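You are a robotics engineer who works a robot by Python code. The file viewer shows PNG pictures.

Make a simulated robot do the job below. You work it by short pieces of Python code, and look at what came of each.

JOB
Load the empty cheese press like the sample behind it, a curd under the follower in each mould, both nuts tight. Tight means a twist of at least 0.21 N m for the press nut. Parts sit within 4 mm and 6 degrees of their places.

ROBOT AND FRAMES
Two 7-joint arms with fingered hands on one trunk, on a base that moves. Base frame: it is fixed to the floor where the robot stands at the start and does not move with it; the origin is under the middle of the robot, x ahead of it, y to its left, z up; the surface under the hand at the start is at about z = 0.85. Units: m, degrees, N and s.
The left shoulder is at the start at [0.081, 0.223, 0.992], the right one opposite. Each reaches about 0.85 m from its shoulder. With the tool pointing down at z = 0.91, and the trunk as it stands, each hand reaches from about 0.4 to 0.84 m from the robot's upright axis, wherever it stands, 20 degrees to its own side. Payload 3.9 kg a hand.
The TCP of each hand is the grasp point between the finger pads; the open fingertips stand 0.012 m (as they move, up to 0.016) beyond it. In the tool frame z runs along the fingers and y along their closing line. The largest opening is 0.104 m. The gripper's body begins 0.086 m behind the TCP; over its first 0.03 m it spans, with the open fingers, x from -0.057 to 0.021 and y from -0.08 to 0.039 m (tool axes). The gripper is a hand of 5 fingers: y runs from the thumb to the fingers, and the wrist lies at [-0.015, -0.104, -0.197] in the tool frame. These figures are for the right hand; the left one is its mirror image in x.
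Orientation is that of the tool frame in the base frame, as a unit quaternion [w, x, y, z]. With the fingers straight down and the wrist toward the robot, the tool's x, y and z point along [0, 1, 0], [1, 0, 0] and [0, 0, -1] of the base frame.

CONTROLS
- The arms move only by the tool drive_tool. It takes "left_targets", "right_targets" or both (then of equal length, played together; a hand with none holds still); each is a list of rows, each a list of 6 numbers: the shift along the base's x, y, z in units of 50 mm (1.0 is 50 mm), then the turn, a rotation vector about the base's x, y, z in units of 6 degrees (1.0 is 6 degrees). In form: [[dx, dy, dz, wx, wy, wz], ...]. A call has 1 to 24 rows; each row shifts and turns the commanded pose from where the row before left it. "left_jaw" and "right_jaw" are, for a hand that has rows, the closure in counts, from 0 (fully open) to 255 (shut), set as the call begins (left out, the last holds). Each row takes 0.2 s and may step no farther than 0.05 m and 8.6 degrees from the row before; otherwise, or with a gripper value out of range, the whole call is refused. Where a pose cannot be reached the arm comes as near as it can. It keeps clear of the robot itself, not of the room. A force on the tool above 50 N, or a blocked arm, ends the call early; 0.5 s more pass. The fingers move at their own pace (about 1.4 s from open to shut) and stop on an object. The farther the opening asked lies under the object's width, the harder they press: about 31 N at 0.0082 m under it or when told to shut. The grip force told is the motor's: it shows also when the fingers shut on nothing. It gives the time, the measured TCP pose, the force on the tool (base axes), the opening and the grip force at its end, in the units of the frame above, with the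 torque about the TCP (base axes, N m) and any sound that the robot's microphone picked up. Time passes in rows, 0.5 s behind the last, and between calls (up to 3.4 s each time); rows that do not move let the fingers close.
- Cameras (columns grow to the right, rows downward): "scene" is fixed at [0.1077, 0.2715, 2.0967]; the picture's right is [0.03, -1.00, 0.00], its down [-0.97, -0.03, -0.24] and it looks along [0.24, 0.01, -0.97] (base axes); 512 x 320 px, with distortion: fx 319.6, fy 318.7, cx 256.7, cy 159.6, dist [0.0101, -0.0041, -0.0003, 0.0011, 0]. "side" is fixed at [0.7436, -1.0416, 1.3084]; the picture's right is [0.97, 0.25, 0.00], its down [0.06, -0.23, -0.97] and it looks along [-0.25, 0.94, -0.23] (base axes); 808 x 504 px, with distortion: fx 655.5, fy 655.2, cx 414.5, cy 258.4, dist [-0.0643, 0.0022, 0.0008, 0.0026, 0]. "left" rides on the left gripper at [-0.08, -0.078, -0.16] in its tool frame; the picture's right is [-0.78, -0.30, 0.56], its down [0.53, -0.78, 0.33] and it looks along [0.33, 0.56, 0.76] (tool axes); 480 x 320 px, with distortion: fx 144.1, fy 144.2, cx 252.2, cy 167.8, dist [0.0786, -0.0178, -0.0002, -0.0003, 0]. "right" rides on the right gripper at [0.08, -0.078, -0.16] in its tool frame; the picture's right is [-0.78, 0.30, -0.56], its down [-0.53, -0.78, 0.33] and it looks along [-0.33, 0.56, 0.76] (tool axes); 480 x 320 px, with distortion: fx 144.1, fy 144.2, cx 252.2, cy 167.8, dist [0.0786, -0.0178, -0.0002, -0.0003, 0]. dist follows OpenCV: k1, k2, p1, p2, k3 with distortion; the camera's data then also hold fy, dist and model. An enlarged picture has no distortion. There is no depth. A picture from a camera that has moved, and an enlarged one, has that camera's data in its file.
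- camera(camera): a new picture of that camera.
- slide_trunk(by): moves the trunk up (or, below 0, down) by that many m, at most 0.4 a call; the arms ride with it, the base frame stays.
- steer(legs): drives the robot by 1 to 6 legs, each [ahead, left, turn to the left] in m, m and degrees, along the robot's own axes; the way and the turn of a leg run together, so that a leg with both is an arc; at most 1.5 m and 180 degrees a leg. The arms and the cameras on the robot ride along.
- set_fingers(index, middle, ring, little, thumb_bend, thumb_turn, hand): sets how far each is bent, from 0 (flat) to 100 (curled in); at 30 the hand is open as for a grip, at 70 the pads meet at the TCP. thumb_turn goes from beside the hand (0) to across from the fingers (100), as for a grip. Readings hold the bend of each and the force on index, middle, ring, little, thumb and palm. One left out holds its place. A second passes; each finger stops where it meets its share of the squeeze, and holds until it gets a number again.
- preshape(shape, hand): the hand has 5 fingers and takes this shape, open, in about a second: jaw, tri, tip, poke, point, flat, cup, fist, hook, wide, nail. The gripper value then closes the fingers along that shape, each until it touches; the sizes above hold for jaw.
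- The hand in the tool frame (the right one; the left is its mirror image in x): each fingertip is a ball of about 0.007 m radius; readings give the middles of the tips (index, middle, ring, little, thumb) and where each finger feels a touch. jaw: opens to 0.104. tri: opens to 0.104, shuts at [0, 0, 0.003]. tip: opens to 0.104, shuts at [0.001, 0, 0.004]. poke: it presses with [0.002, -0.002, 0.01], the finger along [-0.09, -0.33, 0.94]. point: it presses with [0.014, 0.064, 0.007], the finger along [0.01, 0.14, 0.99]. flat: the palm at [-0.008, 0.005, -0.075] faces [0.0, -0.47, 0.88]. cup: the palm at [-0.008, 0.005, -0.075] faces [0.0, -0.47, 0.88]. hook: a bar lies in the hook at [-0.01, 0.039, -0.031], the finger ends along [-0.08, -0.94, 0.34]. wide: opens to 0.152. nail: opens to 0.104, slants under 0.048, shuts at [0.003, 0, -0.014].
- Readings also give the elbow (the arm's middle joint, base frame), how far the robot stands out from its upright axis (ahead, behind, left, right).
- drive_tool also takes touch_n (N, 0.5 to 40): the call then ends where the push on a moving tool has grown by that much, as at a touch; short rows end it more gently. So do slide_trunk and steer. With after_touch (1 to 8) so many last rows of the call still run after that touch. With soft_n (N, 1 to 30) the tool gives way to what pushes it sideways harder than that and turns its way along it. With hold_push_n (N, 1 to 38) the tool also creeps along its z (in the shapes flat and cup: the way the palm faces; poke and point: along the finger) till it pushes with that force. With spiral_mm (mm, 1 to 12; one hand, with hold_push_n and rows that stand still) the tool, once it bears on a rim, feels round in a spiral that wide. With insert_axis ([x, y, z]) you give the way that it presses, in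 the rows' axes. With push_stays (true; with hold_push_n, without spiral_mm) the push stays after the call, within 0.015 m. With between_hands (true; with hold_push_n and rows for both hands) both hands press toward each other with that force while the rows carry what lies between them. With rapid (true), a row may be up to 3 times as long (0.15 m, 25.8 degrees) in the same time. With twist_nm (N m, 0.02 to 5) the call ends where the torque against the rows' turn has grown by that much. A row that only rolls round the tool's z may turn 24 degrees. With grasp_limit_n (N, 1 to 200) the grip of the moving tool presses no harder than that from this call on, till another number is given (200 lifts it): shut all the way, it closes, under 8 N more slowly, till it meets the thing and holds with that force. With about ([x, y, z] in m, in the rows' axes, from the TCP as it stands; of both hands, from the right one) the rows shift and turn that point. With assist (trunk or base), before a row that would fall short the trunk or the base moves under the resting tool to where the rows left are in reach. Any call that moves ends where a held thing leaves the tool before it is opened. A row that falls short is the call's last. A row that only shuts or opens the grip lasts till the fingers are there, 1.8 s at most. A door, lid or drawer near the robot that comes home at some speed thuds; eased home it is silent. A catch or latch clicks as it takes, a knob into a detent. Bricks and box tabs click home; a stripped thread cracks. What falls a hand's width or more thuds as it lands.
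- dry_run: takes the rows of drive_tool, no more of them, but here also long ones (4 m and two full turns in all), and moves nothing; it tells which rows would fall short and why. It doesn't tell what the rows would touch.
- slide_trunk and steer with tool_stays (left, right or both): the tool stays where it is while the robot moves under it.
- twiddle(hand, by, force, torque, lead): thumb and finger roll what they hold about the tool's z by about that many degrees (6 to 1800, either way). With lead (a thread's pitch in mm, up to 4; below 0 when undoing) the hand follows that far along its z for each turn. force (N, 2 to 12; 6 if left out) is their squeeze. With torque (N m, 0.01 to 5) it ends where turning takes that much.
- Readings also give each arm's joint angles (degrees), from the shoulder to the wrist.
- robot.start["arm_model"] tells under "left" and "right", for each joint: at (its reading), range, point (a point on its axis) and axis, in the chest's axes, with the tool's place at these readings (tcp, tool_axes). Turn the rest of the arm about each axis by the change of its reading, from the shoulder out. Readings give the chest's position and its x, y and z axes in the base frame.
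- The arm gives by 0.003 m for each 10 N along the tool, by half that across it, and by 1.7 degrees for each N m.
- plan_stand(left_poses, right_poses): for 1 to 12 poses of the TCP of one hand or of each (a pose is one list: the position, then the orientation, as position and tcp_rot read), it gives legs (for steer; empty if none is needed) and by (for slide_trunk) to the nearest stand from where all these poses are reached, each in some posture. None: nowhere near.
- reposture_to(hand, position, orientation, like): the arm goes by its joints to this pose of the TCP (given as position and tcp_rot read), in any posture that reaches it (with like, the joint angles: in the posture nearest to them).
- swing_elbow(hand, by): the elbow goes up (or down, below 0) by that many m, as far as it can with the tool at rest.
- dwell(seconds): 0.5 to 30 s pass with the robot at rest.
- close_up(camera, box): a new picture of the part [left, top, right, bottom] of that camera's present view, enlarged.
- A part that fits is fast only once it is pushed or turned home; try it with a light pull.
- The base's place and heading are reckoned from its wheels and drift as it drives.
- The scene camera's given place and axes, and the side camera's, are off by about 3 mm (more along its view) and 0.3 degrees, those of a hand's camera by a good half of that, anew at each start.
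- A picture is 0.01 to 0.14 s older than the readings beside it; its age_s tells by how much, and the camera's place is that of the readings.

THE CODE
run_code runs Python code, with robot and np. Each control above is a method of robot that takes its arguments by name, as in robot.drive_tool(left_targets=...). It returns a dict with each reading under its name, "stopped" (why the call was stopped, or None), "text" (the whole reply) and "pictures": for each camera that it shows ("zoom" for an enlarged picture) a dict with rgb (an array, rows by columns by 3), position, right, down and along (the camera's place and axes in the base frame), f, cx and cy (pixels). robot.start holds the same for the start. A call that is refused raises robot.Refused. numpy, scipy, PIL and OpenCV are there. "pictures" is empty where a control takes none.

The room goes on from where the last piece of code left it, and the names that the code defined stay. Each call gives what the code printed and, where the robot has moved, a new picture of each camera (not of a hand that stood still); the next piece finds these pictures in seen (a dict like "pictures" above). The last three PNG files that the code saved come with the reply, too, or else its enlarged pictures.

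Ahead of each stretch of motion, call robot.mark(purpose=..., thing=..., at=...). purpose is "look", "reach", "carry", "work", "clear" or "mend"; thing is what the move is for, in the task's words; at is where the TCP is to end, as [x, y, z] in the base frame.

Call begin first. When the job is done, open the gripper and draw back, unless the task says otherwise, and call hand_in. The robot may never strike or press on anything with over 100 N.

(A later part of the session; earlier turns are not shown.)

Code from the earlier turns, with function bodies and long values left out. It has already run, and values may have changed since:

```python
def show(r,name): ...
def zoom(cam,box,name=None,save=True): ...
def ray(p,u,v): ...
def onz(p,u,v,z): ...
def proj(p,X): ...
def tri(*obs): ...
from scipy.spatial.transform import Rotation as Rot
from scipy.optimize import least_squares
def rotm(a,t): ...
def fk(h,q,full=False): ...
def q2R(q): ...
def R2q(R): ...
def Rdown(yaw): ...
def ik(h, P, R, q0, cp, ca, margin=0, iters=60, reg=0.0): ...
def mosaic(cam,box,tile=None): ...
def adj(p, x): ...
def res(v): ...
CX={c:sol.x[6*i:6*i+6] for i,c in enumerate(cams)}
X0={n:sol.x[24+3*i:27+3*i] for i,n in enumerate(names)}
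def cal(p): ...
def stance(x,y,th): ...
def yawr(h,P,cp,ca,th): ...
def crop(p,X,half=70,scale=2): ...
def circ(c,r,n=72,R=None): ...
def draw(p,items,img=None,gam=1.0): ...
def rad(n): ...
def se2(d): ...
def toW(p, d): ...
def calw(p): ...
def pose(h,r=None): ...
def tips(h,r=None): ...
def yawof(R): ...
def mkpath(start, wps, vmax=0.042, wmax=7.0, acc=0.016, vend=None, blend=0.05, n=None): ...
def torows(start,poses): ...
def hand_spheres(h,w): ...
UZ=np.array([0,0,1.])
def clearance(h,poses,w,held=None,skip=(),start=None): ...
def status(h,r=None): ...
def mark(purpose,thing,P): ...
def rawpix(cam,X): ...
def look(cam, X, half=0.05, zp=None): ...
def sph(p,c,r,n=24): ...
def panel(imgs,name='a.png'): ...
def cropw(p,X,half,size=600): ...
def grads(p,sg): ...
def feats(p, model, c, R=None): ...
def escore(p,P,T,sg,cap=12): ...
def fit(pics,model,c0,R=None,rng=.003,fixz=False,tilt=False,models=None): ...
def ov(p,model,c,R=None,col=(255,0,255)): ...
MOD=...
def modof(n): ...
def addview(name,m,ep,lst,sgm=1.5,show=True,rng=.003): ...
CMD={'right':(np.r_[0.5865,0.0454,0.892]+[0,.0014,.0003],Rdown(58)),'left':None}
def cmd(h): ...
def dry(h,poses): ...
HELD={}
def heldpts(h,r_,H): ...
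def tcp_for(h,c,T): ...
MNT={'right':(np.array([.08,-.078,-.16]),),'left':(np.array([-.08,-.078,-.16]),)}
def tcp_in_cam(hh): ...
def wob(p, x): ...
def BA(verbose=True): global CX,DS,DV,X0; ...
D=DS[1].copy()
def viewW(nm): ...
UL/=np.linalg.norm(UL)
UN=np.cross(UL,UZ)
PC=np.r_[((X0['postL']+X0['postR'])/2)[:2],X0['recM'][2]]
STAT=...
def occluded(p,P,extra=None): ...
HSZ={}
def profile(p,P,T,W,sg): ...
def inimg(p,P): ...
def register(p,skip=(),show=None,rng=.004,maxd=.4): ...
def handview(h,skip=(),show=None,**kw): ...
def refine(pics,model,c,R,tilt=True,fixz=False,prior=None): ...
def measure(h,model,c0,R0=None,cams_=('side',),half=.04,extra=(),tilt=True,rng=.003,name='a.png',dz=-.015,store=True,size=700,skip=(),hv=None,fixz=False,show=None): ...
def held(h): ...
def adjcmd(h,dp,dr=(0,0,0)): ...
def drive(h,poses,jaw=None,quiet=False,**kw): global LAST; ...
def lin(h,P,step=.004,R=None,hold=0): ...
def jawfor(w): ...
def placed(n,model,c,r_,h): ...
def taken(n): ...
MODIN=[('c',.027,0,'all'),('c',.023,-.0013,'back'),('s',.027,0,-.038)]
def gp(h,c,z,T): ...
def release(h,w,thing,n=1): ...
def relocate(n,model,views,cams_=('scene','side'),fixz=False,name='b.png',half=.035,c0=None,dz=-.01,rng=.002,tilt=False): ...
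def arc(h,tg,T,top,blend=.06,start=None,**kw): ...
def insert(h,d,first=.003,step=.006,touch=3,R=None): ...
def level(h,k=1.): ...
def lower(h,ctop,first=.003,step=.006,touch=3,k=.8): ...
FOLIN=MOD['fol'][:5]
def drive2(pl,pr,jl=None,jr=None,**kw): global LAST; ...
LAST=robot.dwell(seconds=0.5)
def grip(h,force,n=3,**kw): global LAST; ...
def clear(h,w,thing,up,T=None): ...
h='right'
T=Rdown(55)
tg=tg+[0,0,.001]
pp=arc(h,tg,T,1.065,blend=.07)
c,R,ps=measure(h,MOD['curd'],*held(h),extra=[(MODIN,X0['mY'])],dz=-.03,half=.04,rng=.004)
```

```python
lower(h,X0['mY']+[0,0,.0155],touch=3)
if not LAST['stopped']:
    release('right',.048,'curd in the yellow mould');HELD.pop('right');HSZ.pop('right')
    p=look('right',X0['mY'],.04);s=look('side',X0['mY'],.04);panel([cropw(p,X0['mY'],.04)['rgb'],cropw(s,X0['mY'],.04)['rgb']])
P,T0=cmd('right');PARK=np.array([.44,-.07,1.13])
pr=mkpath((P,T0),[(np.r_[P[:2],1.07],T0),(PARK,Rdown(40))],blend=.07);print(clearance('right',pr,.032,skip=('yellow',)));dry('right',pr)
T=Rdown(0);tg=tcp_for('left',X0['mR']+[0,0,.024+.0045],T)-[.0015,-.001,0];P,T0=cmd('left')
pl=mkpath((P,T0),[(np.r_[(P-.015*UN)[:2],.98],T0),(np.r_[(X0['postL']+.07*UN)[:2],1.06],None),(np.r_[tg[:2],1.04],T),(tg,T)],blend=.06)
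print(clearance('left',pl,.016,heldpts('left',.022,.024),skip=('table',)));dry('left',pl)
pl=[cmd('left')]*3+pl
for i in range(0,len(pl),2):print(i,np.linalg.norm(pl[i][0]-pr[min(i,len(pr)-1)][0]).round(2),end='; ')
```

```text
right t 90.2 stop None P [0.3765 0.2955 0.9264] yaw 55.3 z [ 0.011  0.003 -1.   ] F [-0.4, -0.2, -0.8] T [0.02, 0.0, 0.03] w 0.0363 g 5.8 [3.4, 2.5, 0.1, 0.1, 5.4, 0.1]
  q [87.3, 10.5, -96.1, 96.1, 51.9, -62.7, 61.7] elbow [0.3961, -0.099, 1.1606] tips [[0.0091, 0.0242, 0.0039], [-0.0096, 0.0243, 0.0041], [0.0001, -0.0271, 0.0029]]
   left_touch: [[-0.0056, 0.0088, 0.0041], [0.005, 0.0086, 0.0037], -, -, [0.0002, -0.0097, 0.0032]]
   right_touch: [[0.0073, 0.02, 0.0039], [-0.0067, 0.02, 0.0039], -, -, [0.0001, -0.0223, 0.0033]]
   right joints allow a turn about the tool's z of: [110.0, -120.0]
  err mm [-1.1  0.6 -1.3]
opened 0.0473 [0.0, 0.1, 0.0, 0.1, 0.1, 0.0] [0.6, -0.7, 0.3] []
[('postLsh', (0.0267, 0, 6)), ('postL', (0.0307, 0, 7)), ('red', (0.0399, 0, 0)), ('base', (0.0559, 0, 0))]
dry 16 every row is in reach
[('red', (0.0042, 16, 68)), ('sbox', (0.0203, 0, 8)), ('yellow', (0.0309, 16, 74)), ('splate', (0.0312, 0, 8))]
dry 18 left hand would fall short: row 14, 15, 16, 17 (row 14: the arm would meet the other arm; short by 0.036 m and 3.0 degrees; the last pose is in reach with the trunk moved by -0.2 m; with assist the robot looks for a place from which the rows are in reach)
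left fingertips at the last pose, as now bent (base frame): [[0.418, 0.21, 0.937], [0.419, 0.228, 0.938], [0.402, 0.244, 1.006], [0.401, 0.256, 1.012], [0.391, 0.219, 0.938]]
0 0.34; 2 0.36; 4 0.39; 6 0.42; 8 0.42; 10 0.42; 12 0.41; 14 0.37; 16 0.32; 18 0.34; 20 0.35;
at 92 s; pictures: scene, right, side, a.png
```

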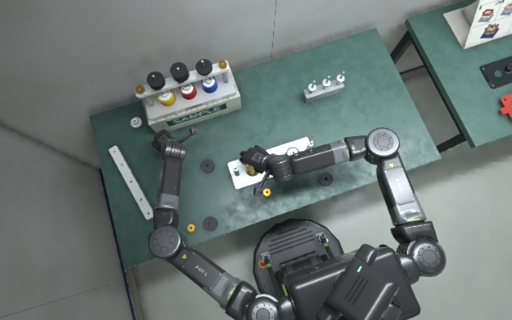

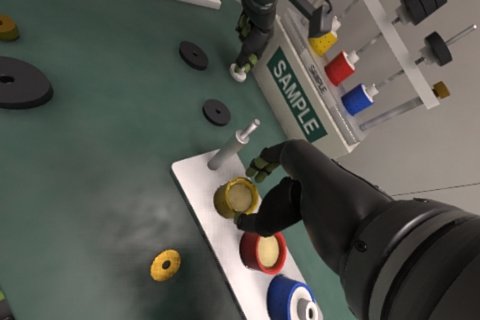

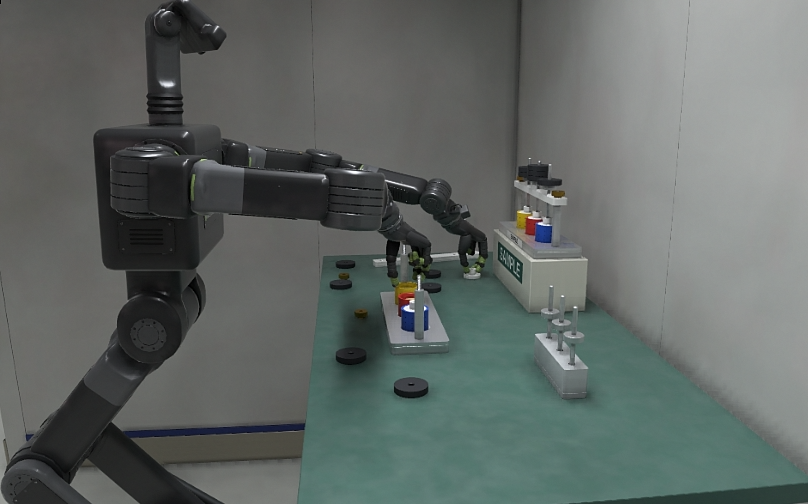

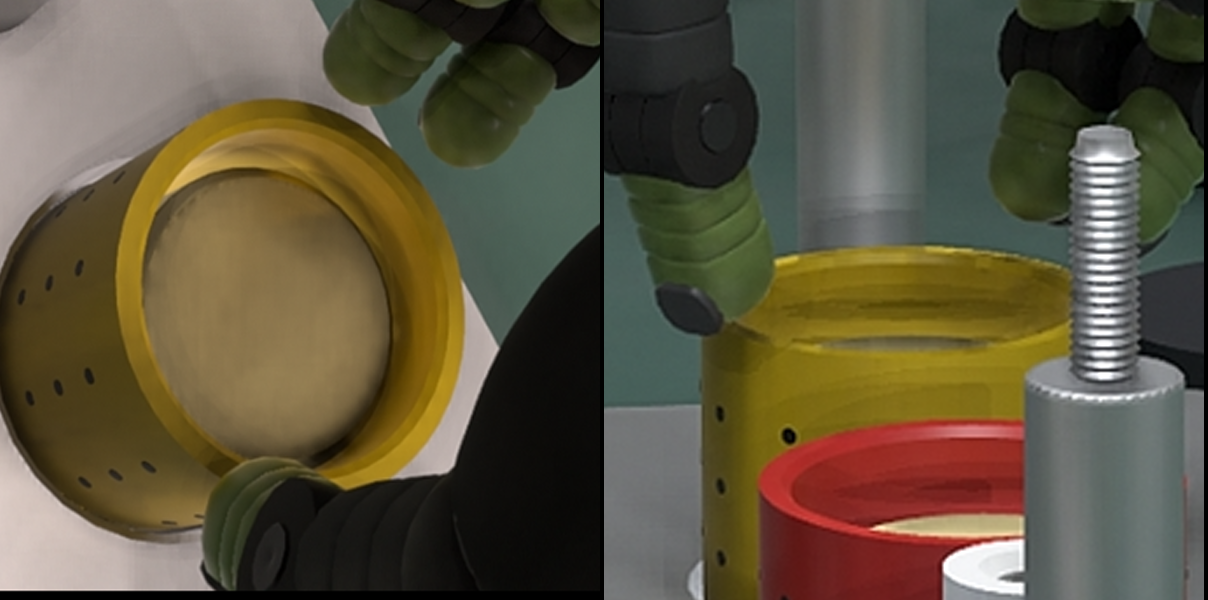

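```python
def dry2(pl,pr):
    n=max(len(pl),len(pr));pl=pl+[pl[-1]]*(n-len(pl));pr=pr+[pr[-1]]*(n-len(pr))
    t=robot.dry_run(left_targets=torows(cmd('left'),pl),right_targets=torows(cmd('right'),pr))['text'];print('dry',n,t.split('\n')[0][:600] if t.startswith('every') else t[:800]);return t.startswith('every')
if dry2(pl,pr):
    mark('carry','follower onto the curd in the red mould',tg-[0,0,.014]);drive2(pl,pr)
    h='left';X0['mY']=relocate('yellow',MODIN,[],name=None,cams_=('side',),fixz=True) if False else X0['mY']
    c,R,ps=measure(h,MOD['fol'],*held(h),extra=[(MODIN,X0['mR'])],dz=-.022,half=.035,rng=.004)
    X0['mR']=relocate('red',[MODIN[0],MODIN[2]],ps,cams_=(),name=None,fixz=True)
    print('bottom - rim mm',((c-R[:,2]*.024-X0['mR'])*1000).round(1))
```

```text
dry 21 every row is in reach
left t 97.0 stop None P [0.403  0.2216 0.9414] yaw 0.0 z [-0.003 -0.003 -1.   ] F [-0.3, -0.8, -0.3] T [-0.02, -0.01, 0.02] w 0.0131 g 6.5 [5.3, 5.2, 0.0, 0.0, 5.8, 0.0]
  q [87.6, 31.5, -93.8, 112.8, 50.4, -69.2, 68.4] elbow [0.1358, 0.4881, 1.1615] tips [[-0.0074, 0.0125, 0.0033], [0.0078, 0.0134, 0.004], [-0.0006, -0.0155, 0.0031]]
   left_touch: [[-0.0049, 0.0104, 0.0042], [0.0045, 0.0095, 0.0038], -, -, [0.0003, -0.0098, 0.0029]]
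   left joints allow a turn about the tool's z of: [210.0, -120.0]
   right joints allow a turn about the tool's z of: [150.0, -190.0]
  err mm [-2.1  1.6 -0.1]
right t 97.0 stop None P [ 0.4376 -0.0703  1.1293] yaw 40.3 z [ 0.008 -0.002 -1.   ] F [0.3, 0.5, 1.1] T [0.01, -0.01, 0.01] w 0.0475 g 0.1 [0.1, 0.0, 0.0, 0.0, 0.0, 0.0]
  q [106.0, 72.7, -75.5, 126.0, 88.2, -79.9, 35.9] elbow [0.2876, -0.4225, 1.2166] tips [[0.0086, 0.0308, 0.0036], [-0.0087, 0.031, 0.0047], [0.0008, -0.0323, 0.0035]]
   left_touch: [[-0.0049, 0.0104, 0.0042], [0.0045, 0.0095, 0.0038], -, -, [0.0003, -0.0098, 0.0029]]
   left joints allow a turn about the tool's z of: [210.0, -120.0]
   right joints allow a turn about the tool's z of: [150.0, -190.0]
  err mm [-2.4 -0.3 -0.7]
reg [ 0.19 -0.41 -1.15 -0.02  0.02 -0.1 ] inl 768/882 {'plate': 0.9, 'postL': 0.8, 'postR': 0.9, 'nut1': 0.9, 'w1': 1.0, 'w2': 0.9, 'pl1': 1.0, 'blue': 1.0, 'folB': 0.9, 'red': 0.3, 'yellow': 1.0}
  tcp-cmd mm [0.5 0.6 0.7] [-0.18 -0.18  0.  ]  read-cmd [-2.1  1.6 -0.1] [-0.16  0.16  0.04]
fit [0.4042 0.2194 0.9425] d mm [-0.8 -1.   0.6] axis deg [-1.6  1.7] scores [1.63, 1.48]
  in tool [-0.7 -1.  -1. ]
red at [0.4068 0.2185 0.9135] d mm [ 0.3 -0.9  0. ] axis [-0. -0.] [2.02, 1.46]
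bottom - rim mm [-2.   0.2  5.1]
at 97 s; pictures: scene, right, left, side, a.png
```

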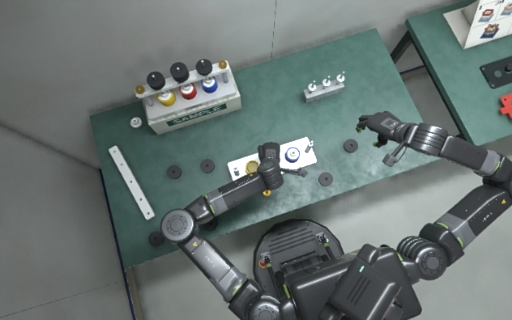

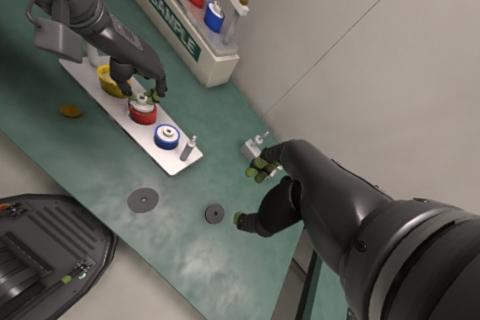

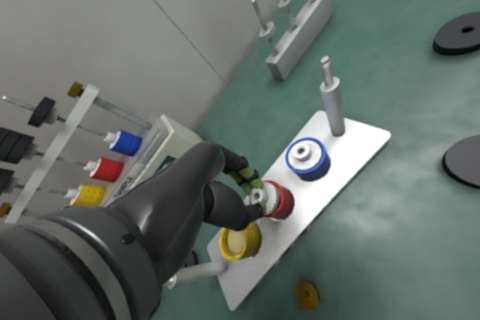

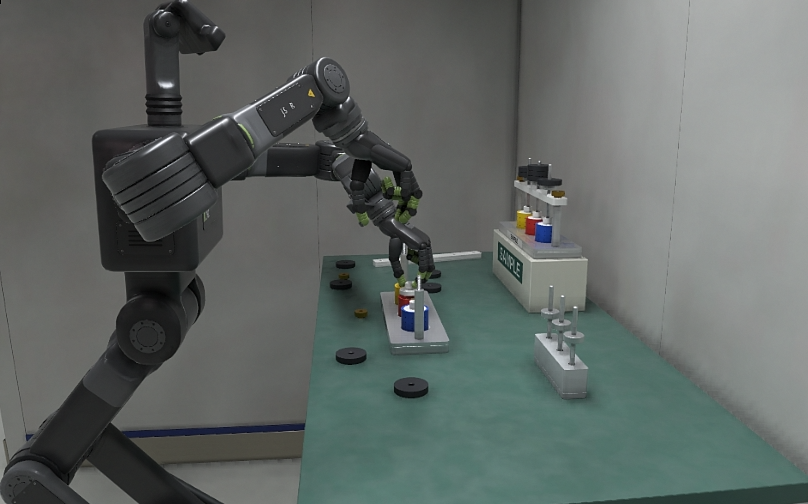

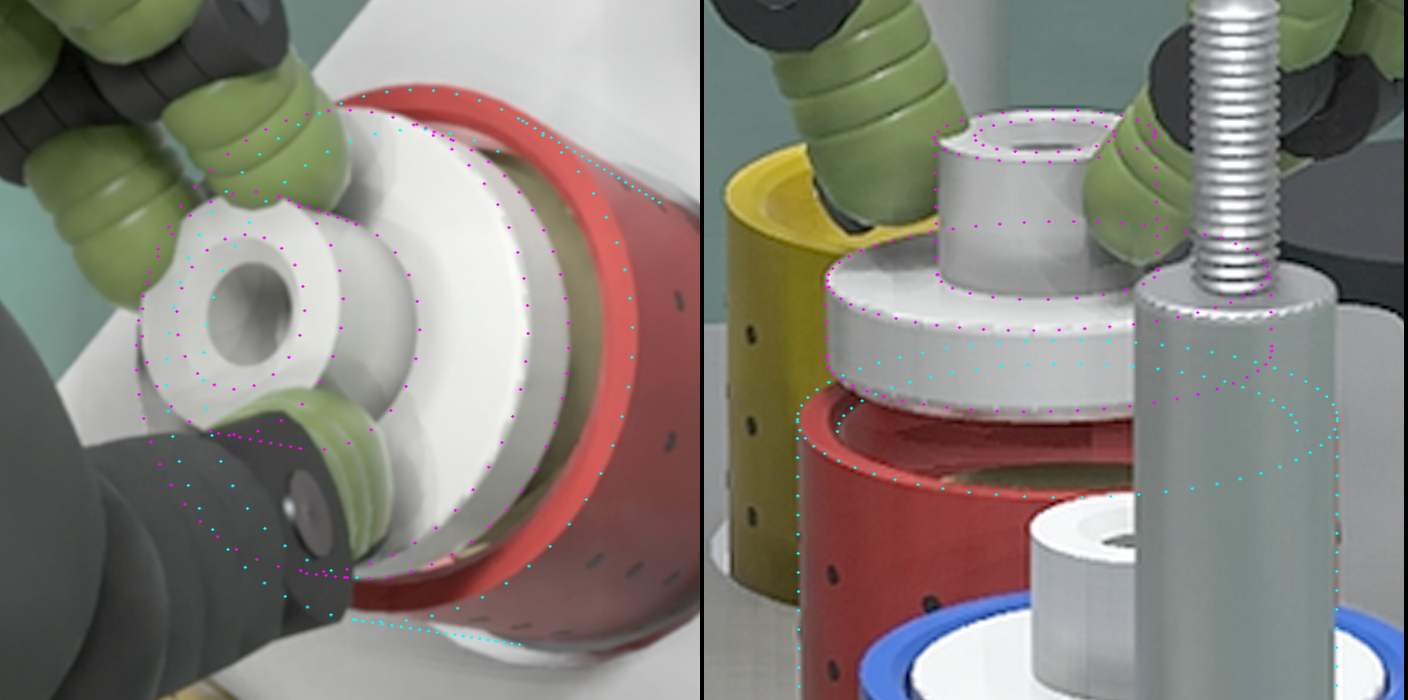

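```python
lower(h,X0['mR']+[0,0,.024-.0115],touch=2.5,step=.004,k=.9)
c,R,ps=measure(h,FOLIN,*held(h),extra=[(MODIN,X0['mR'])],dz=-.016,half=.035)
print('bottom - rim mm',((c-R[:,2]*.024-X0['mR'])*1000).round(1))
```

```text
left t 98.8 stop stopped in row 5 (left hand): the force on the tool changed by as much as was asked; the commanded pose now lies on the row's line, as far along as the tool got P [0.4068 0.22   0.9274] yaw 0.1 z [-0.024  0.027 -0.999] F [1.1, -0.1, 1.1] T [-0.01, 0.01, 0.0] w 0.014 g 6.7 [4.4, 4.4, 0.0, 0.1, 6.4, 0.1]
  q [86.6, 29.7, -94.9, 110.9, 49.5, -70.1, 68.0] elbow [0.1449, 0.4854, 1.1566] tips [[-0.0077, 0.0141, 0.004], [0.0089, 0.0125, 0.002], [-0.0006, -0.0155, 0.0031]]
   left_touch: [[-0.0045, 0.0103, 0.0028], [0.0059, 0.0101, 0.0034], -, -, [0.0009, -0.0093, 0.0036]]
   left joints allow a turn about the tool's z of: [200.0, -130.0]
   stopped in row 5 (left hand): the force on the tool changed by as much as was asked; the commanded pose now lies on the row's line, as far along as the tool got
  err mm [-0.9  0.8  2.4]
reg [ 0.23 -1.29  0.18 -0.   -0.01  0.08] inl 720/845 {'plate': 0.9, 'postL': 0.8, 'postR': 0.9, 'nut1': 0.9, 'w1': 1.0, 'w2': 0.6, 'w3': 0.2, 'pl1': 0.7, 'blue': 1.0, 'folB': 0.9, 'red': 0.6, 'yellow': 1.0}
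  tcp-cmd mm [ 0.2  0.7 -0.7] [ 0.04 -0.41 -0.  ]  read-cmd [-0.9  0.8 -0.1] [-0.01 -0.04  0.04]
fit [0.4072 0.2188 0.9275] d mm [ 0.4  0.3 -0.9] axis deg [ 0.2 -0.1] scores [1.6, 1.35]
  in tool [-0.4 -0.5 -0. ]
bottom - rim mm [ 0.3  0.4 -9.9]
at 99 s; pictures: scene, left, side, a.png
```

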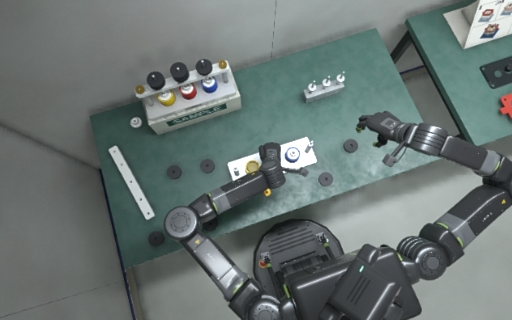

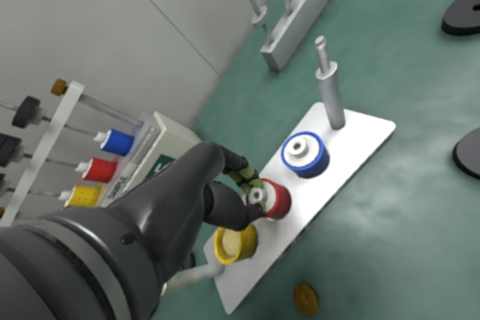

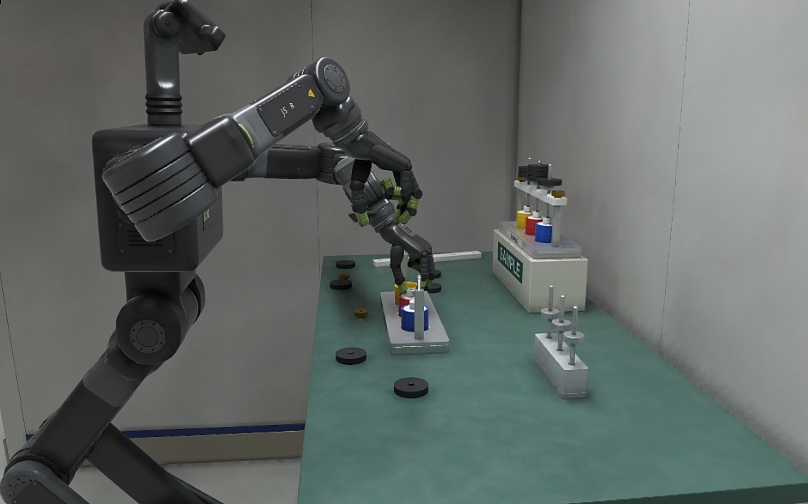

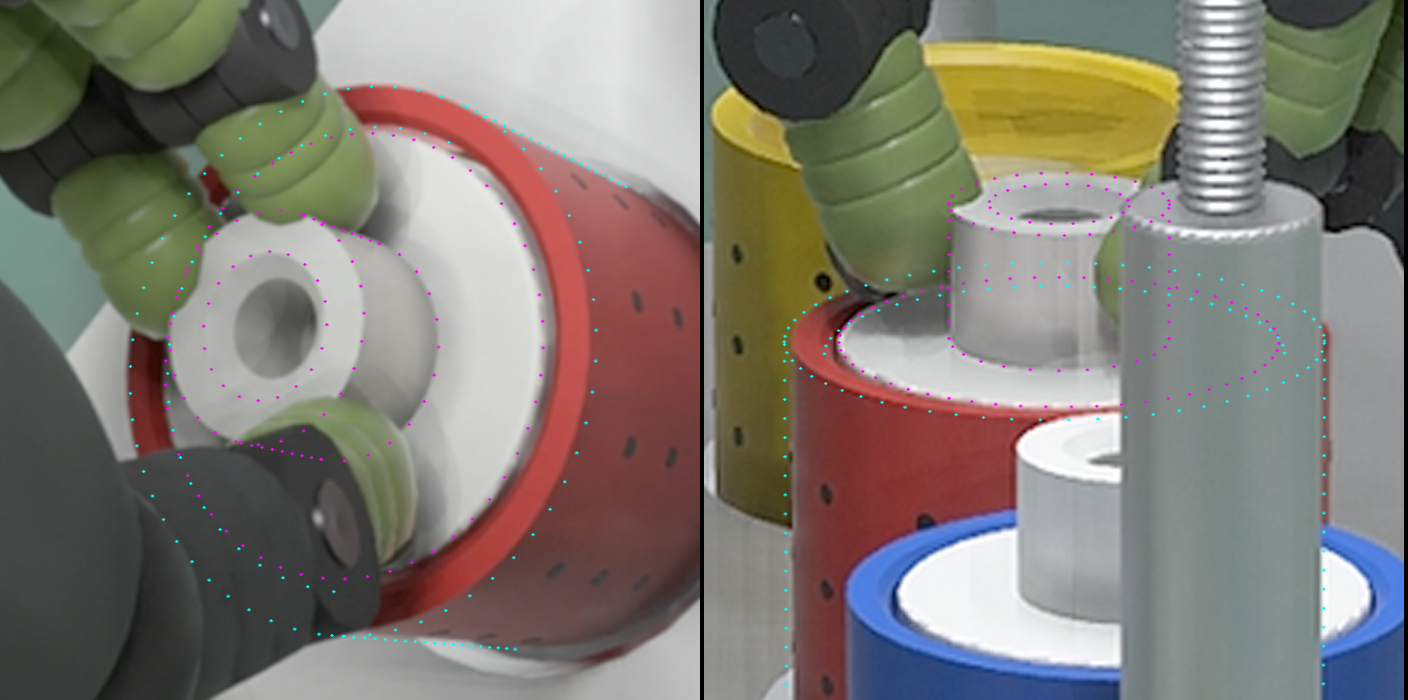

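```python
X0['fR']=c.copy();placed('folR',FOLIN,c,.011,'left');STAT['red']=([MODIN[0],MODIN[2]],STAT['red'][1],np.eye(3))
bd=X0['bar0']-X0['bar4'];print('bar span',np.linalg.norm(bd),np.degrees(np.arctan2(bd[1],bd[0])),(X0['bar0']+X0['bar4'])/2,X0['bar2'])
BYAW=np.degrees(np.arctan2(bd[1],bd[0]))+90
print(LAST['chest position'],LAST['robot x, y, heading'])
for B in[(0.02,0.175,6),(0.0,0.19,4),(0.03,0.19,10)]:
    cp,ca=stance(*B);print(B)
    q=LAST['left_joint angles']
    for nm,P,yw in[('fol3hi',np.r_[X0['fol3'][:2],.95],10),('fol3',X0['fol3'],10),('yel',np.r_[X0['mY'][:2],.927],-15),('bar',X0['bar2'],BYAW),('barhi',X0['bar2']+[0,0,.17],BYAW),('place hi',np.r_[PC[:2],1.04],21),('place',np.r_[PC[:2],.98],21)]:
        q,e=ik('left',P,Rdown(yw),q,cp,ca,margin=3);print('  ',nm,q.round(0),round(e,4))
for yw in(0,10,20):print(yw,clearance('left',[(np.r_[X0['fol3'][:2],z],Rdown(yw)) for z in(1.0,.95,.9,.875)],.03,skip=('fol3','table')))
```

```text
bar span 0.2891128361143551 34.2750847810601 [0.3128 0.7668 0.8657] [0.3126 0.7668 0.8657]
[-0.0364, 0.0215, 1.1863] [-0.019, 0.0288, 20.1]
(0.02, 0.175, 6)
   fol3hi [ 88.  60. -92.  53.  94. -48.  -3.] 0.0001
   fol3 [ 79.  57. -92.  49.  98. -39.  -7.] 0.0001
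   yel [ 85.  43. -98. 135.  42. -75.  78.] 0.0003
   bar [  75.   76.  -92.   95.   60. -100.  140.] 0.0001
   barhi [ 141.   74. -142.   99.   75. -111.  133.] 0.0002
   place hi [ 124.   11. -110.  118.   80.  -82.  121.] 0.0
   place [ 118.    8. -116.  119.   72.  -80.  128.] 0.0001
(0.0, 0.19, 4)
   fol3hi [ 88.  60. -93.  54.  92. -48.  -1.] 0.0001
   fol3 [ 79.  57. -93.  49.  96. -39.  -4.] 0.0001
   yel [ 86.  42. -98. 132.  43. -75.  79.] 0.0001
   bar [  75.   75.  -92.   95.   61. -102.  142.] 0.0001
   barhi [ 142.   72. -144.   99.   78. -111.  136.] 0.0003
   place hi [ 124.   10. -111.  114.   80.  -81.  120.] 0.0001
   place [ 118.    7. -117.  115.   73.  -79.  126.] 0.0001
(0.03, 0.19, 10)
   fol3hi [ 88.  56. -92.  56.  91. -48.   0.] 0.0002
   fol3 [ 80.  53. -92.  51.  94. -40.  -3.] 0.0001
   yel [ 85.  36. -97. 133.  42. -76.  79.] 0.0001
   bar [  73.   71.  -89.   96.   59. -103.  141.] 0.0001
   barhi [ 131.   69. -131.  100.   77. -112.  135.] 0.0
   place hi [ 119.    6. -104.  115.   78.  -87.  120.] 0.0002
   place [ 114.    4. -110.  116.   70.  -84.  126.] 0.0001
0 [('sbox', (0.0368, 2, 8)), ('splate', (0.0394, 2, 34)), ('sbar', (0.0432, 2, 34)), ('splL', (0.0923, 2, 34))]
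10 [('sbar', (0.0263, 1, 34)), ('splate', (0.0287, 2, 34)), ('sbox', (0.0419, 2, 8)), ('splL', (0.0729, 0, 34))]
20 [('sbar', (0.0095, 1, 34)), ('splate', (0.0228, 2, 34)), ('sbox', (0.045, 2, 34)), ('splL', (0.0535, 2, 34))]
at 99 s; pictures: none, as the robot has not moved
```

```python
release('left',.024,'follower in the red mould')
P,T0=cmd('left');tg=np.array([.37,.32,1.07]);pp=mkpath((P,T0),[(np.r_[P[:2],1.05],None),(tg,Rdown(15))],blend=.06)
print(clearance('left',pp,.03,skip=('folR','red')))
mark('reach','third follower',np.r_[X0['fol3'][:2],.876]);drive('left',pp,jaw=jawfor(.044))
def steer_to(x,y,th):
    global LAST
    x0,y0,t0=LAST['robot x, y, heading'];R,t=se2(D);g=R@np.array([x,y,0])+t;dth=th+np.degrees(D[2])-t0
    m=np.radians(t0+dth/2);d=np.array([g[0]-x0,g[1]-y0]);leg=[float(d@[np.cos(m),np.sin(m)]),float(d@[-np.sin(m),np.cos(m)]),float(dth)];print('leg',leg)
    old={h:(cmd(h),pose(h)) for h in('left','right')};b0=LAST['robot x, y, heading'];c0=np.array(LAST['chest position']);a0=np.array(LAST['chest axes'])
    LAST=robot.steer(legs=[leg]);b1=LAST['robot x, y, heading'];print(LAST['stopped'],b1,LAST['chest position'])
    Q=rotm(UZ,np.radians(b1[2]-b0[2]))
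    for h in old:
        P,T=old[h][0];Pr=R@P+t;Pn=Q@(Pr-np.r_[b0[:2],0])+np.r_[b1[:2],0];CMD[h]=(R.T@(Pn-t),Q@T);print(h,'read-cmd',((pose(h)[0]-CMD[h][0])*1000).round(1),round(yawof(pose(h)[1])-yawof(CMD[h][1]),2))
steer_to(.01,.185,5)
```

```text
opened 0.0232 [0.1, 0.1, 0.1, 0.0, 0.0, 0.0] [0.6, -0.6, -1.2] []
[('blue', (0.0401, 0, 5)), ('yellow', (0.0474, 0, 0)), ('folB', (0.051, 0, 5)), ('base', (0.0545, 0, 5))]
left t 103.3 stop None P [0.369  0.3219 1.0686] yaw 15.2 z [-0.003 -0.    -1.   ] F [0.5, 0.0, 0.3] T [-0.02, -0.02, 0.0] w 0.0429 g 0.0 [0.1, 0.0, 0.0, 0.1, 0.0, 0.0]
  q [99.5, 45.4, -83.3, 117.8, 66.5, -83.6, 67.2] elbow [0.0685, 0.5359, 1.219] tips [[-0.0094, 0.0293, 0.0039], [0.009, 0.0293, 0.0037], [-0.0001, -0.0303, 0.0031]]
   left joints allow a turn about the tool's z of: [210.0, -140.0]
  err mm [-1.   1.9 -1.4]
leg [0.06353272207520327, 0.14593121118407282, -15.46191016679218]
None [0.0101, 0.1857, 5.1] [-0.0091, 0.186, 1.1851]
left read-cmd [ 0.5  2.6 -3.1] -0.12
right read-cmd [-1.9  1.   0.1] 0.17
at 105 s; pictures: scene, right, left, side
```

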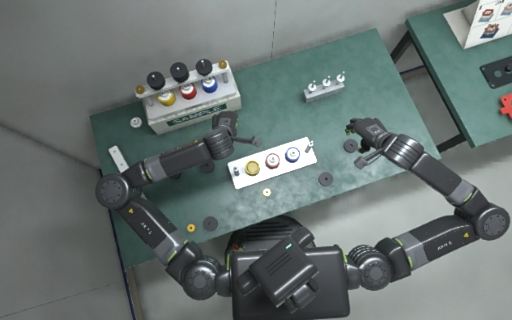

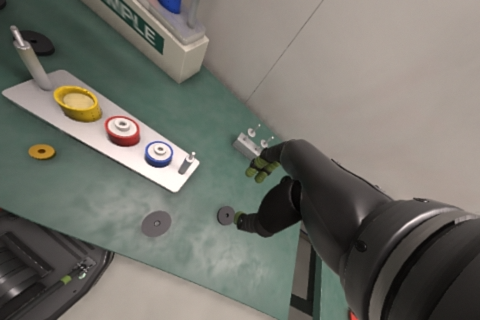

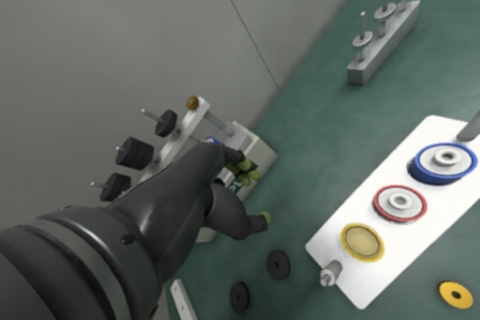

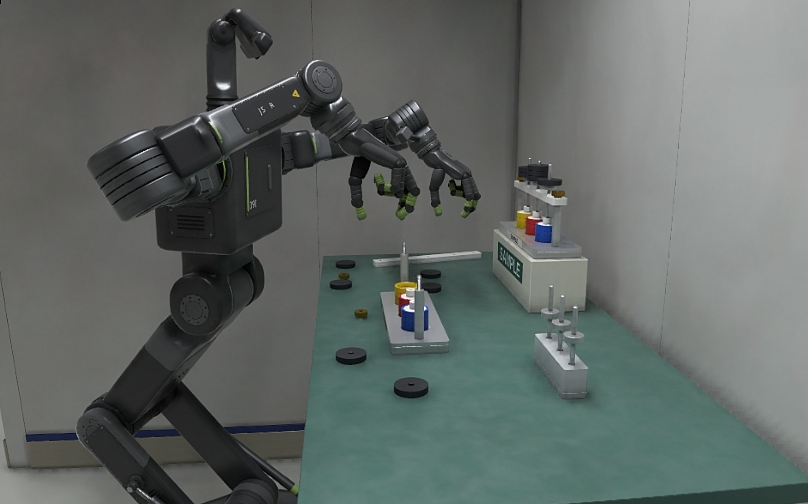

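```python
def rebase(rng=.007):
    global D
    obs=[]
    for h in('left','right'):
        q=handview(h,rng=rng,maxd=.55);raw=cal(q['raw'])
        A=np.array([raw['right'],raw['down'],raw['along']]).T;B=np.array([q['right'],q['down'],q['along']]).T
        yaw=Rot.from_matrix(A@B.T).as_rotvec()[2];obs.append((h,q,raw['position'],yaw))
    def f(d):
        R,t=se2(d);r=[]
        for h,q,pos,yaw in obs:
            r+=list((R@q['position']+t-pos)[:2]/.0012)+[(d[2]-yaw)/.002]
            r+=list((R@q['tcp'][0]+t-np.array(LAST[h+'_position']))[:2]/.0015)
        return r
    Dn=least_squares(f,D,x_scale=.001).x;print('D',D*[1000,1000,57.3],'->',Dn*[1000,1000,57.3]);dy=D[2]-Dn[2]
    for h,q,pos,yaw in obs:
        o=(HELD[h] if h in HELD else None);CMD[h]=(q['tcp'][0].copy(),rotm(UZ,dy)@cmd(h)[1])
    D=Dn
    for h in('left','right'):print(h,'read-cmd',((pose(h)[0]-CMD[h][0])*1000).round(1),round(yawof(pose(h)[1])-yawof(CMD[h][1]),2))
    return {h:q for h,q,_,_ in obs}
V=rebase()
X0['mY']=relocate('yellow',MODIN,[V['left']],name=None);X0['fR']=relocate('folR',FOLIN,[V['left'],V['right']],name=None,cams_=('scene',));X0['mR']=relocate('red',STAT['red'][0],[V['left'],V['right']],name=None,cams_=('scene',))
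X0['fol3']=relocate('fol3',MOD['fol'],[],cams_=('scene',),fixz=True)
h='left';T=Rdown(8);tg=gp(h,X0['fol3'],.8762,T);P,T0=cmd(h)
pp=mkpath((P,T0),[(np.r_[(X0['fol3']-.125*UN+.015*UL)[:2],1.02],T),(np.r_[(tg+.012*UL)[:2],.96],T),(tg+[0,0,.03],T),(tg,T)],blend=.06)
print(clearance(h,pp,.03,skip=('fol3','table')));dry(h,pp)
```

```text
reg [ 0.71 -3.04 -0.1   0.07  0.01 -0.33] inl 1185/1365 {'plate': 1.0, 'postL': 0.9, 'postR': 1.0, 'nut1': 1.0, 'w3': 0.9, 'w4': 0.9, 'pl1': 0.8, 'pl2': 0.8, 'blue': 1.0, 'folB': 0.9, 'red': 0.5, 'yellow': 0.7, 'folR': 0.9}
  tcp-cmd mm [ 3.2 -0.1 -1.7] [ 0.06 -0.15 -0.45]  read-cmd [ 0.5  2.6 -3.1] [-0.08  0.08 -0.12]
reg [-0.44 -1.57  0.25  0.1   0.03 -0.33] inl 1331/1505 {'plate': 1.0, 'postL': 0.8, 'postR': 0.9, 'nut1': 0.9, 'w1': 0.8, 'w2': 0.9, 'pl1': 0.7, 'pl2': 0.8, 'blue': 1.0, 'folB': 0.9, 'red': 0.8, 'yellow': 1.0, 'folR': 0.9}
  tcp-cmd mm [-2.7 -1.7  0.7] [-0.32 -0.19 -0.25]  read-cmd [-1.9  1.   0.1] [-0.34 -0.33  0.17]
D [ 0.6301  0.0199 -0.3619] -> [ 1.1385  0.0566 -0.0294]
left read-cmd [-1.   0.  -1.4] -0.12
right read-cmd [ 0.2  0.2 -0.6] 0.17
yellow at [0.3768 0.2952 0.9137] d mm [-0.   0.1 -0. ] axis [-0.  0.] [1.74, 2.53, 1.97]
folR at [0.4072 0.2189 0.9276] d mm [0.  0.1 0.1] axis [-0.  0.] [2.29, 2.43, 2.59]
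red at [0.4074 0.2189 0.9133] d mm [ 0.7  0.5 -0.2] axis [ 0. -0.] [2.7, 2.8, 2.77]
fol3 at [0.5604 0.7809 0.8759] d mm [-0.2  0.9  0. ] axis [-0. -0.] [2.52]
[('sbar', (0.0281, 16, 34)), ('splate', (0.0309, 16, 34)), ('sbox', (0.0413, 15, 8)), ('splL', (0.0759, 15, 34))]
dry 18 every row is in reach
at 105 s; pictures: scene, side, b.png
```

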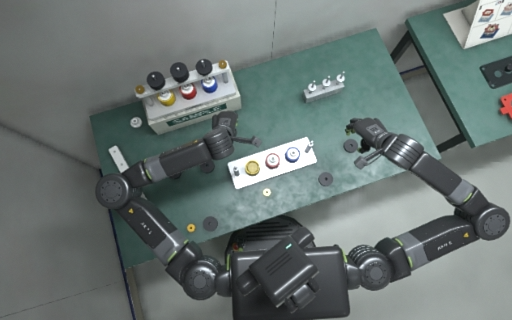

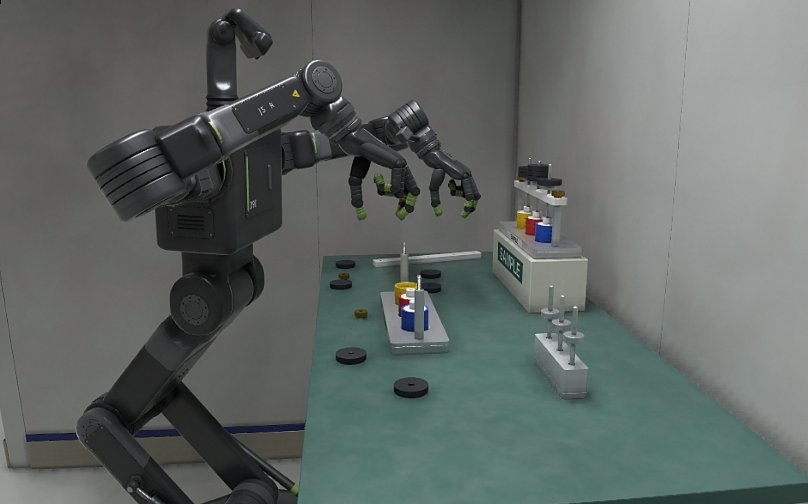

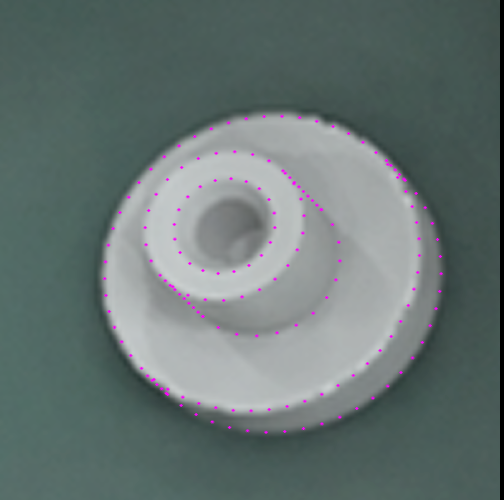

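```python
drive(h,pp)
hv=handview('left',skip=('fol3',)) if False else None
p=look('left',X0['fol3'],.05)
x,_,s=fit([p],MOD['fol'],X0['fol3'],rng=.004);x,_=refine([p],MOD['fol'],x,np.eye(3),tilt=False);print('follower seen at',(x-X0['fol3'])*1000,s)
A=np.array([p['right'],p['down'],p['along']]).T;Ac=A@Rot.from_rotvec(CX[h][3:]).as_matrix().T;Rt=Ac@MNT[h][1].T;Pt=p['position']-Ac@CX[h][:3]-Rt@MNT[h][0];print('in tool',Rt.T@(x-Pt)*1000)
q=cropw(p,X0['fol3'],.04);panel([draw(q,[ov(q,MOD['fol'],x)],gam=.7)])
```

```text
left t 109.8 stop None P [0.5611 0.7809 0.8765] yaw 7.7 z [-0.001 -0.002 -1.   ] F [-0.1, -0.1, -0.4] T [0.02, 0.0, -0.02] w 0.0429 g 0.1 [0.0, 0.1, 0.1, 0.0, 0.1, 0.0]
  q [76.2, 56.9, -83.8, 48.7, 93.6, -42.5, -8.6] elbow [0.1704, 0.6929, 1.1336] tips [[-0.0094, 0.0293, 0.0039], [0.009, 0.0293, 0.0037], [-0.0001, -0.0303, 0.0031]]
   left joints allow a turn about the tool's z of: [20.0, -90.0]
  err mm [-1.3 -0.2  0.3]
follower seen at [-0.2708  0.1121  1.9455] 2.164587209362129
in tool [ 0.075  -1.2636  0.5925]
at 110 s; pictures: scene, left, side, a.png
```

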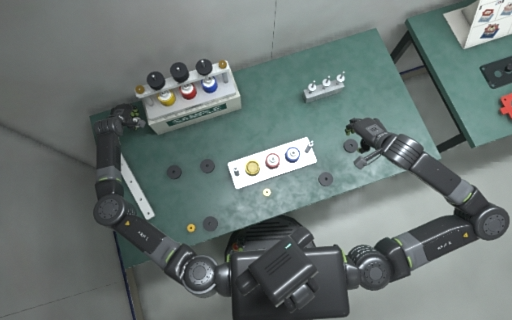

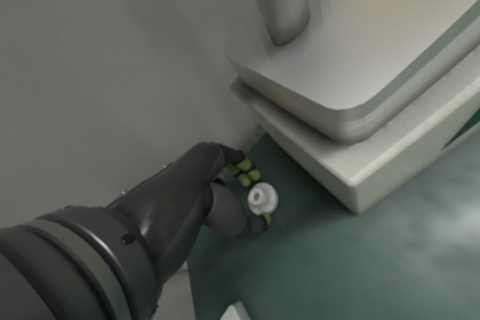

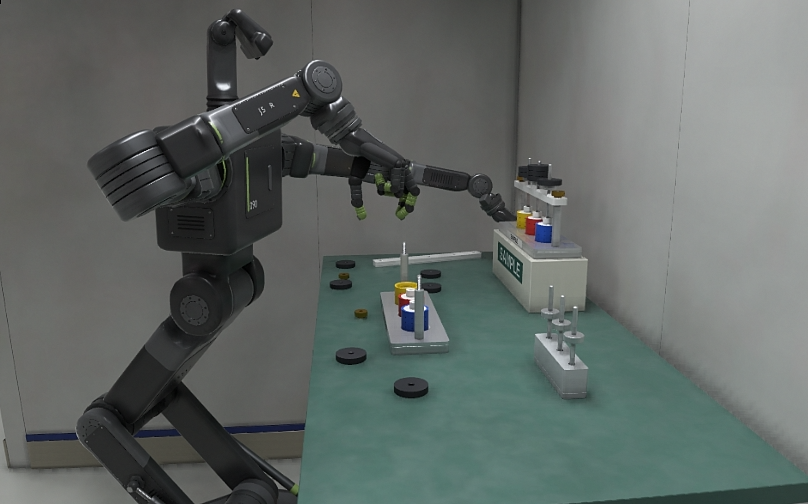

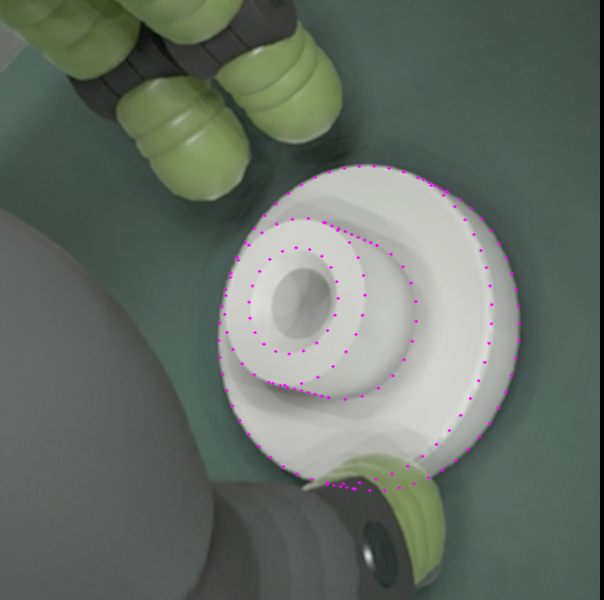

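```python
P,T0=cmd(h);drive(h,[(P-[0,0,.0009],T0)]*4,jaw=255,grasp_limit_n=8);taken('fol3');HSZ[h]=(.022,.024)
def inhand(h,model,c0,half=.04,rng=.003,name='a.png'):
    p=look(h,c0,half*1.25);x,R,s=fit([p],model,c0,rng=rng);x,R=refine([p],model,x,R)
    A=np.array([p['right'],p['down'],p['along']]).T;Ac=A@Rot.from_rotvec(CX[h][3:]).as_matrix().T;Rt=Ac@MNT[h][1].T;Pt=p['position']-Ac@CX[h][:3]-Rt@MNT[h][0]
    HELD[h]=(Rt.T@(x-Pt),Rt.T@R);print('in tool',HELD[h][0]*1000,'axis',np.degrees(R[:2,2]).round(1),round(s,2))
    q=cropw(p,c0,half);panel([draw(q,[ov(q,model,x,R)],gam=.7)],name)
inhand(h,MOD['fol'],x)
T=Rdown(-15);tg=tcp_for(h,X0['mY']+[0,0,.024+.005],T);P,T0=cmd(h)
pp=mkpath((P,T0),[(np.r_[(P+.008*UL)[:2],.95],T0),(np.r_[(X0['fol3']-.16*UN+.005*UL)[:2],1.02],T0),(np.r_[tg[:2],1.065],T),(tg,T)],blend=.06,vmax=.045)
print(clearance(h,pp,.016,heldpts(h,.022,.024),skip=('table',)));dry(h,pp)
```

```text
left t 112.3 stop None P [0.5611 0.7809 0.8763] yaw 7.7 z [-0.001 -0.002 -1.   ] F [0.7, -0.2, 0.2] T [0.0, -0.04, -0.02] w 0.0155 g 6.4 [2.7, 3.4, 0.0, 0.1, 5.3, 0.0]
  q [76.2, 56.9, -83.8, 48.7, 93.6, -42.5, -8.6] elbow [0.1704, 0.6929, 1.1336] tips [[-0.0091, 0.0138, 0.0037], [0.0083, 0.0157, 0.0036], [0.0001, -0.015, 0.003]]
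   left_mean force: [0.03, -0.11, 0.06]
   left_touch: [[-0.0038, 0.0115, 0.004], [0.0062, 0.0116, 0.0034], -, -, [-0.0012, -0.0089, 0.0041]]
   right_mean force: [-0.09, 0.13, -0.3]
   left joints allow a turn about the tool's z of: [20.0, -90.0]
  err mm [-1.3 -0.2  1. ]
in tool [ 0.4351 -0.3669  0.423 ] axis [0.2 0.4] 1.56
[('yellow', (0.0048, 19, 69)), ('postL', (0.0196, 19, 18)), ('postLsh', (0.0245, 19, 17)), ('sbar', (0.0293, 0, 34))]
dry 21 every row is in reach
at 112 s; pictures: scene, left, side, a.png
```

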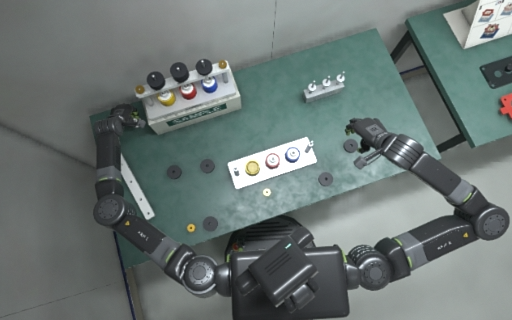

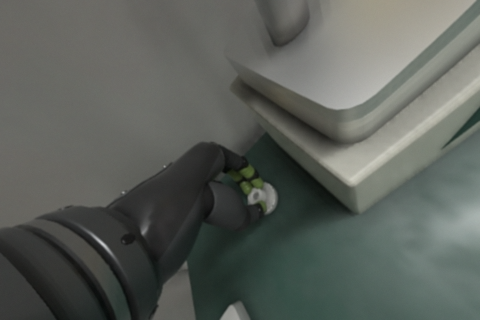

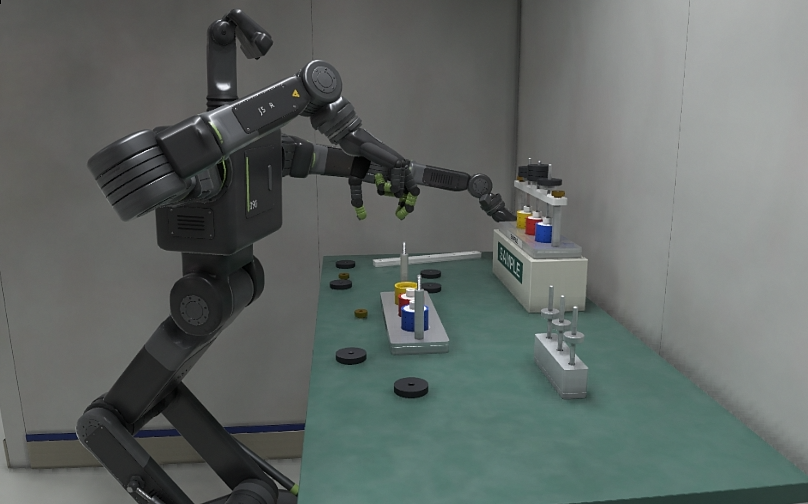

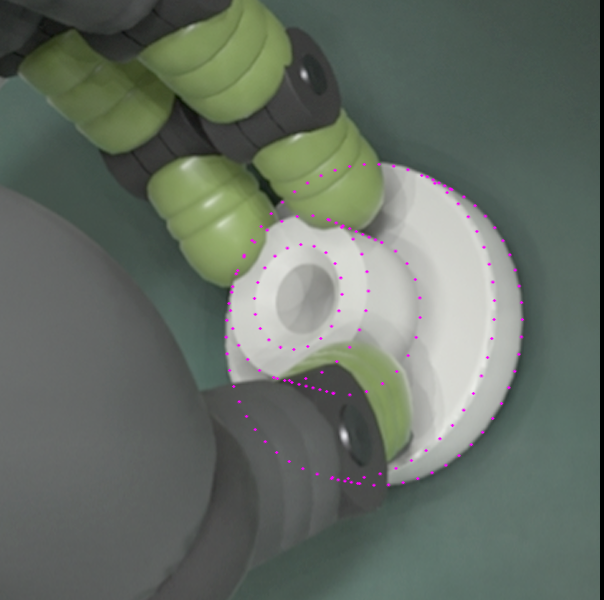

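```python
mark('carry','follower onto the curd in the yellow mould',tg-[0,0,.015]);drive(h,pp)
c,R,ps=measure(h,MOD['fol'],*held(h),extra=[(MODIN,X0['mY'])],dz=-.022,half=.035,rng=.004)
print('bottom - rim mm',((c-R[:,2]*.024-X0['mY'])*1000).round(1))
```

```text
left t 117.6 stop None P [0.3765 0.2952 0.9426] yaw -15.2 z [-0.006 -0.002 -1.   ] F [-0.7, -0.8, 0.4] T [0.0, 0.01, 0.01] w 0.0152 g 7.9 [3.2, 5.2, 0.0, 0.0, 6.6, 0.0]
  q [83.6, 42.0, -92.2, 133.5, 45.0, -77.6, 75.7] elbow [0.2417, 0.6366, 1.1533] tips [[-0.0081, 0.0133, 0.0042], [0.0083, 0.0149, 0.0036], [0.0013, -0.0131, 0.0029]]
   left_touch: [[-0.004, 0.0097, 0.0043], [0.0065, 0.0103, 0.0035], -, -, [0.0006, -0.0088, 0.0031]]
   left joints allow a turn about the tool's z of: [240.0, -90.0]
  err mm [-0.6  0.6 -0.5]
reg [ 0.97 -1.03 -0.92  0.04  0.08  0.  ] inl 920/1024 {'plate': 0.9, 'postL': 0.9, 'postR': 0.8, 'nut1': 0.9, 'w1': 0.9, 'w3': 0.8, 'blue': 1.0, 'folB': 0.9, 'red': 1.0, 'yellow': 0.9, 'folR': 0.8}
  tcp-cmd mm [ 0.6 -0.6  0.3] [-0.07  0.03 -0.24]  read-cmd [-0.6  0.6 -0.5] [-0.12  0.34 -0.25]
fit [0.3779 0.2949 0.9425] d mm [ 1.1 -0.3 -0.2] axis deg [1.2 0.4] scores [1.54, 1.53]
  in tool [0.5 0.7 0.6]
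bottom - rim mm [ 0.6 -0.4  4.8]
at 118 s; pictures: scene, left, side, a.png
```

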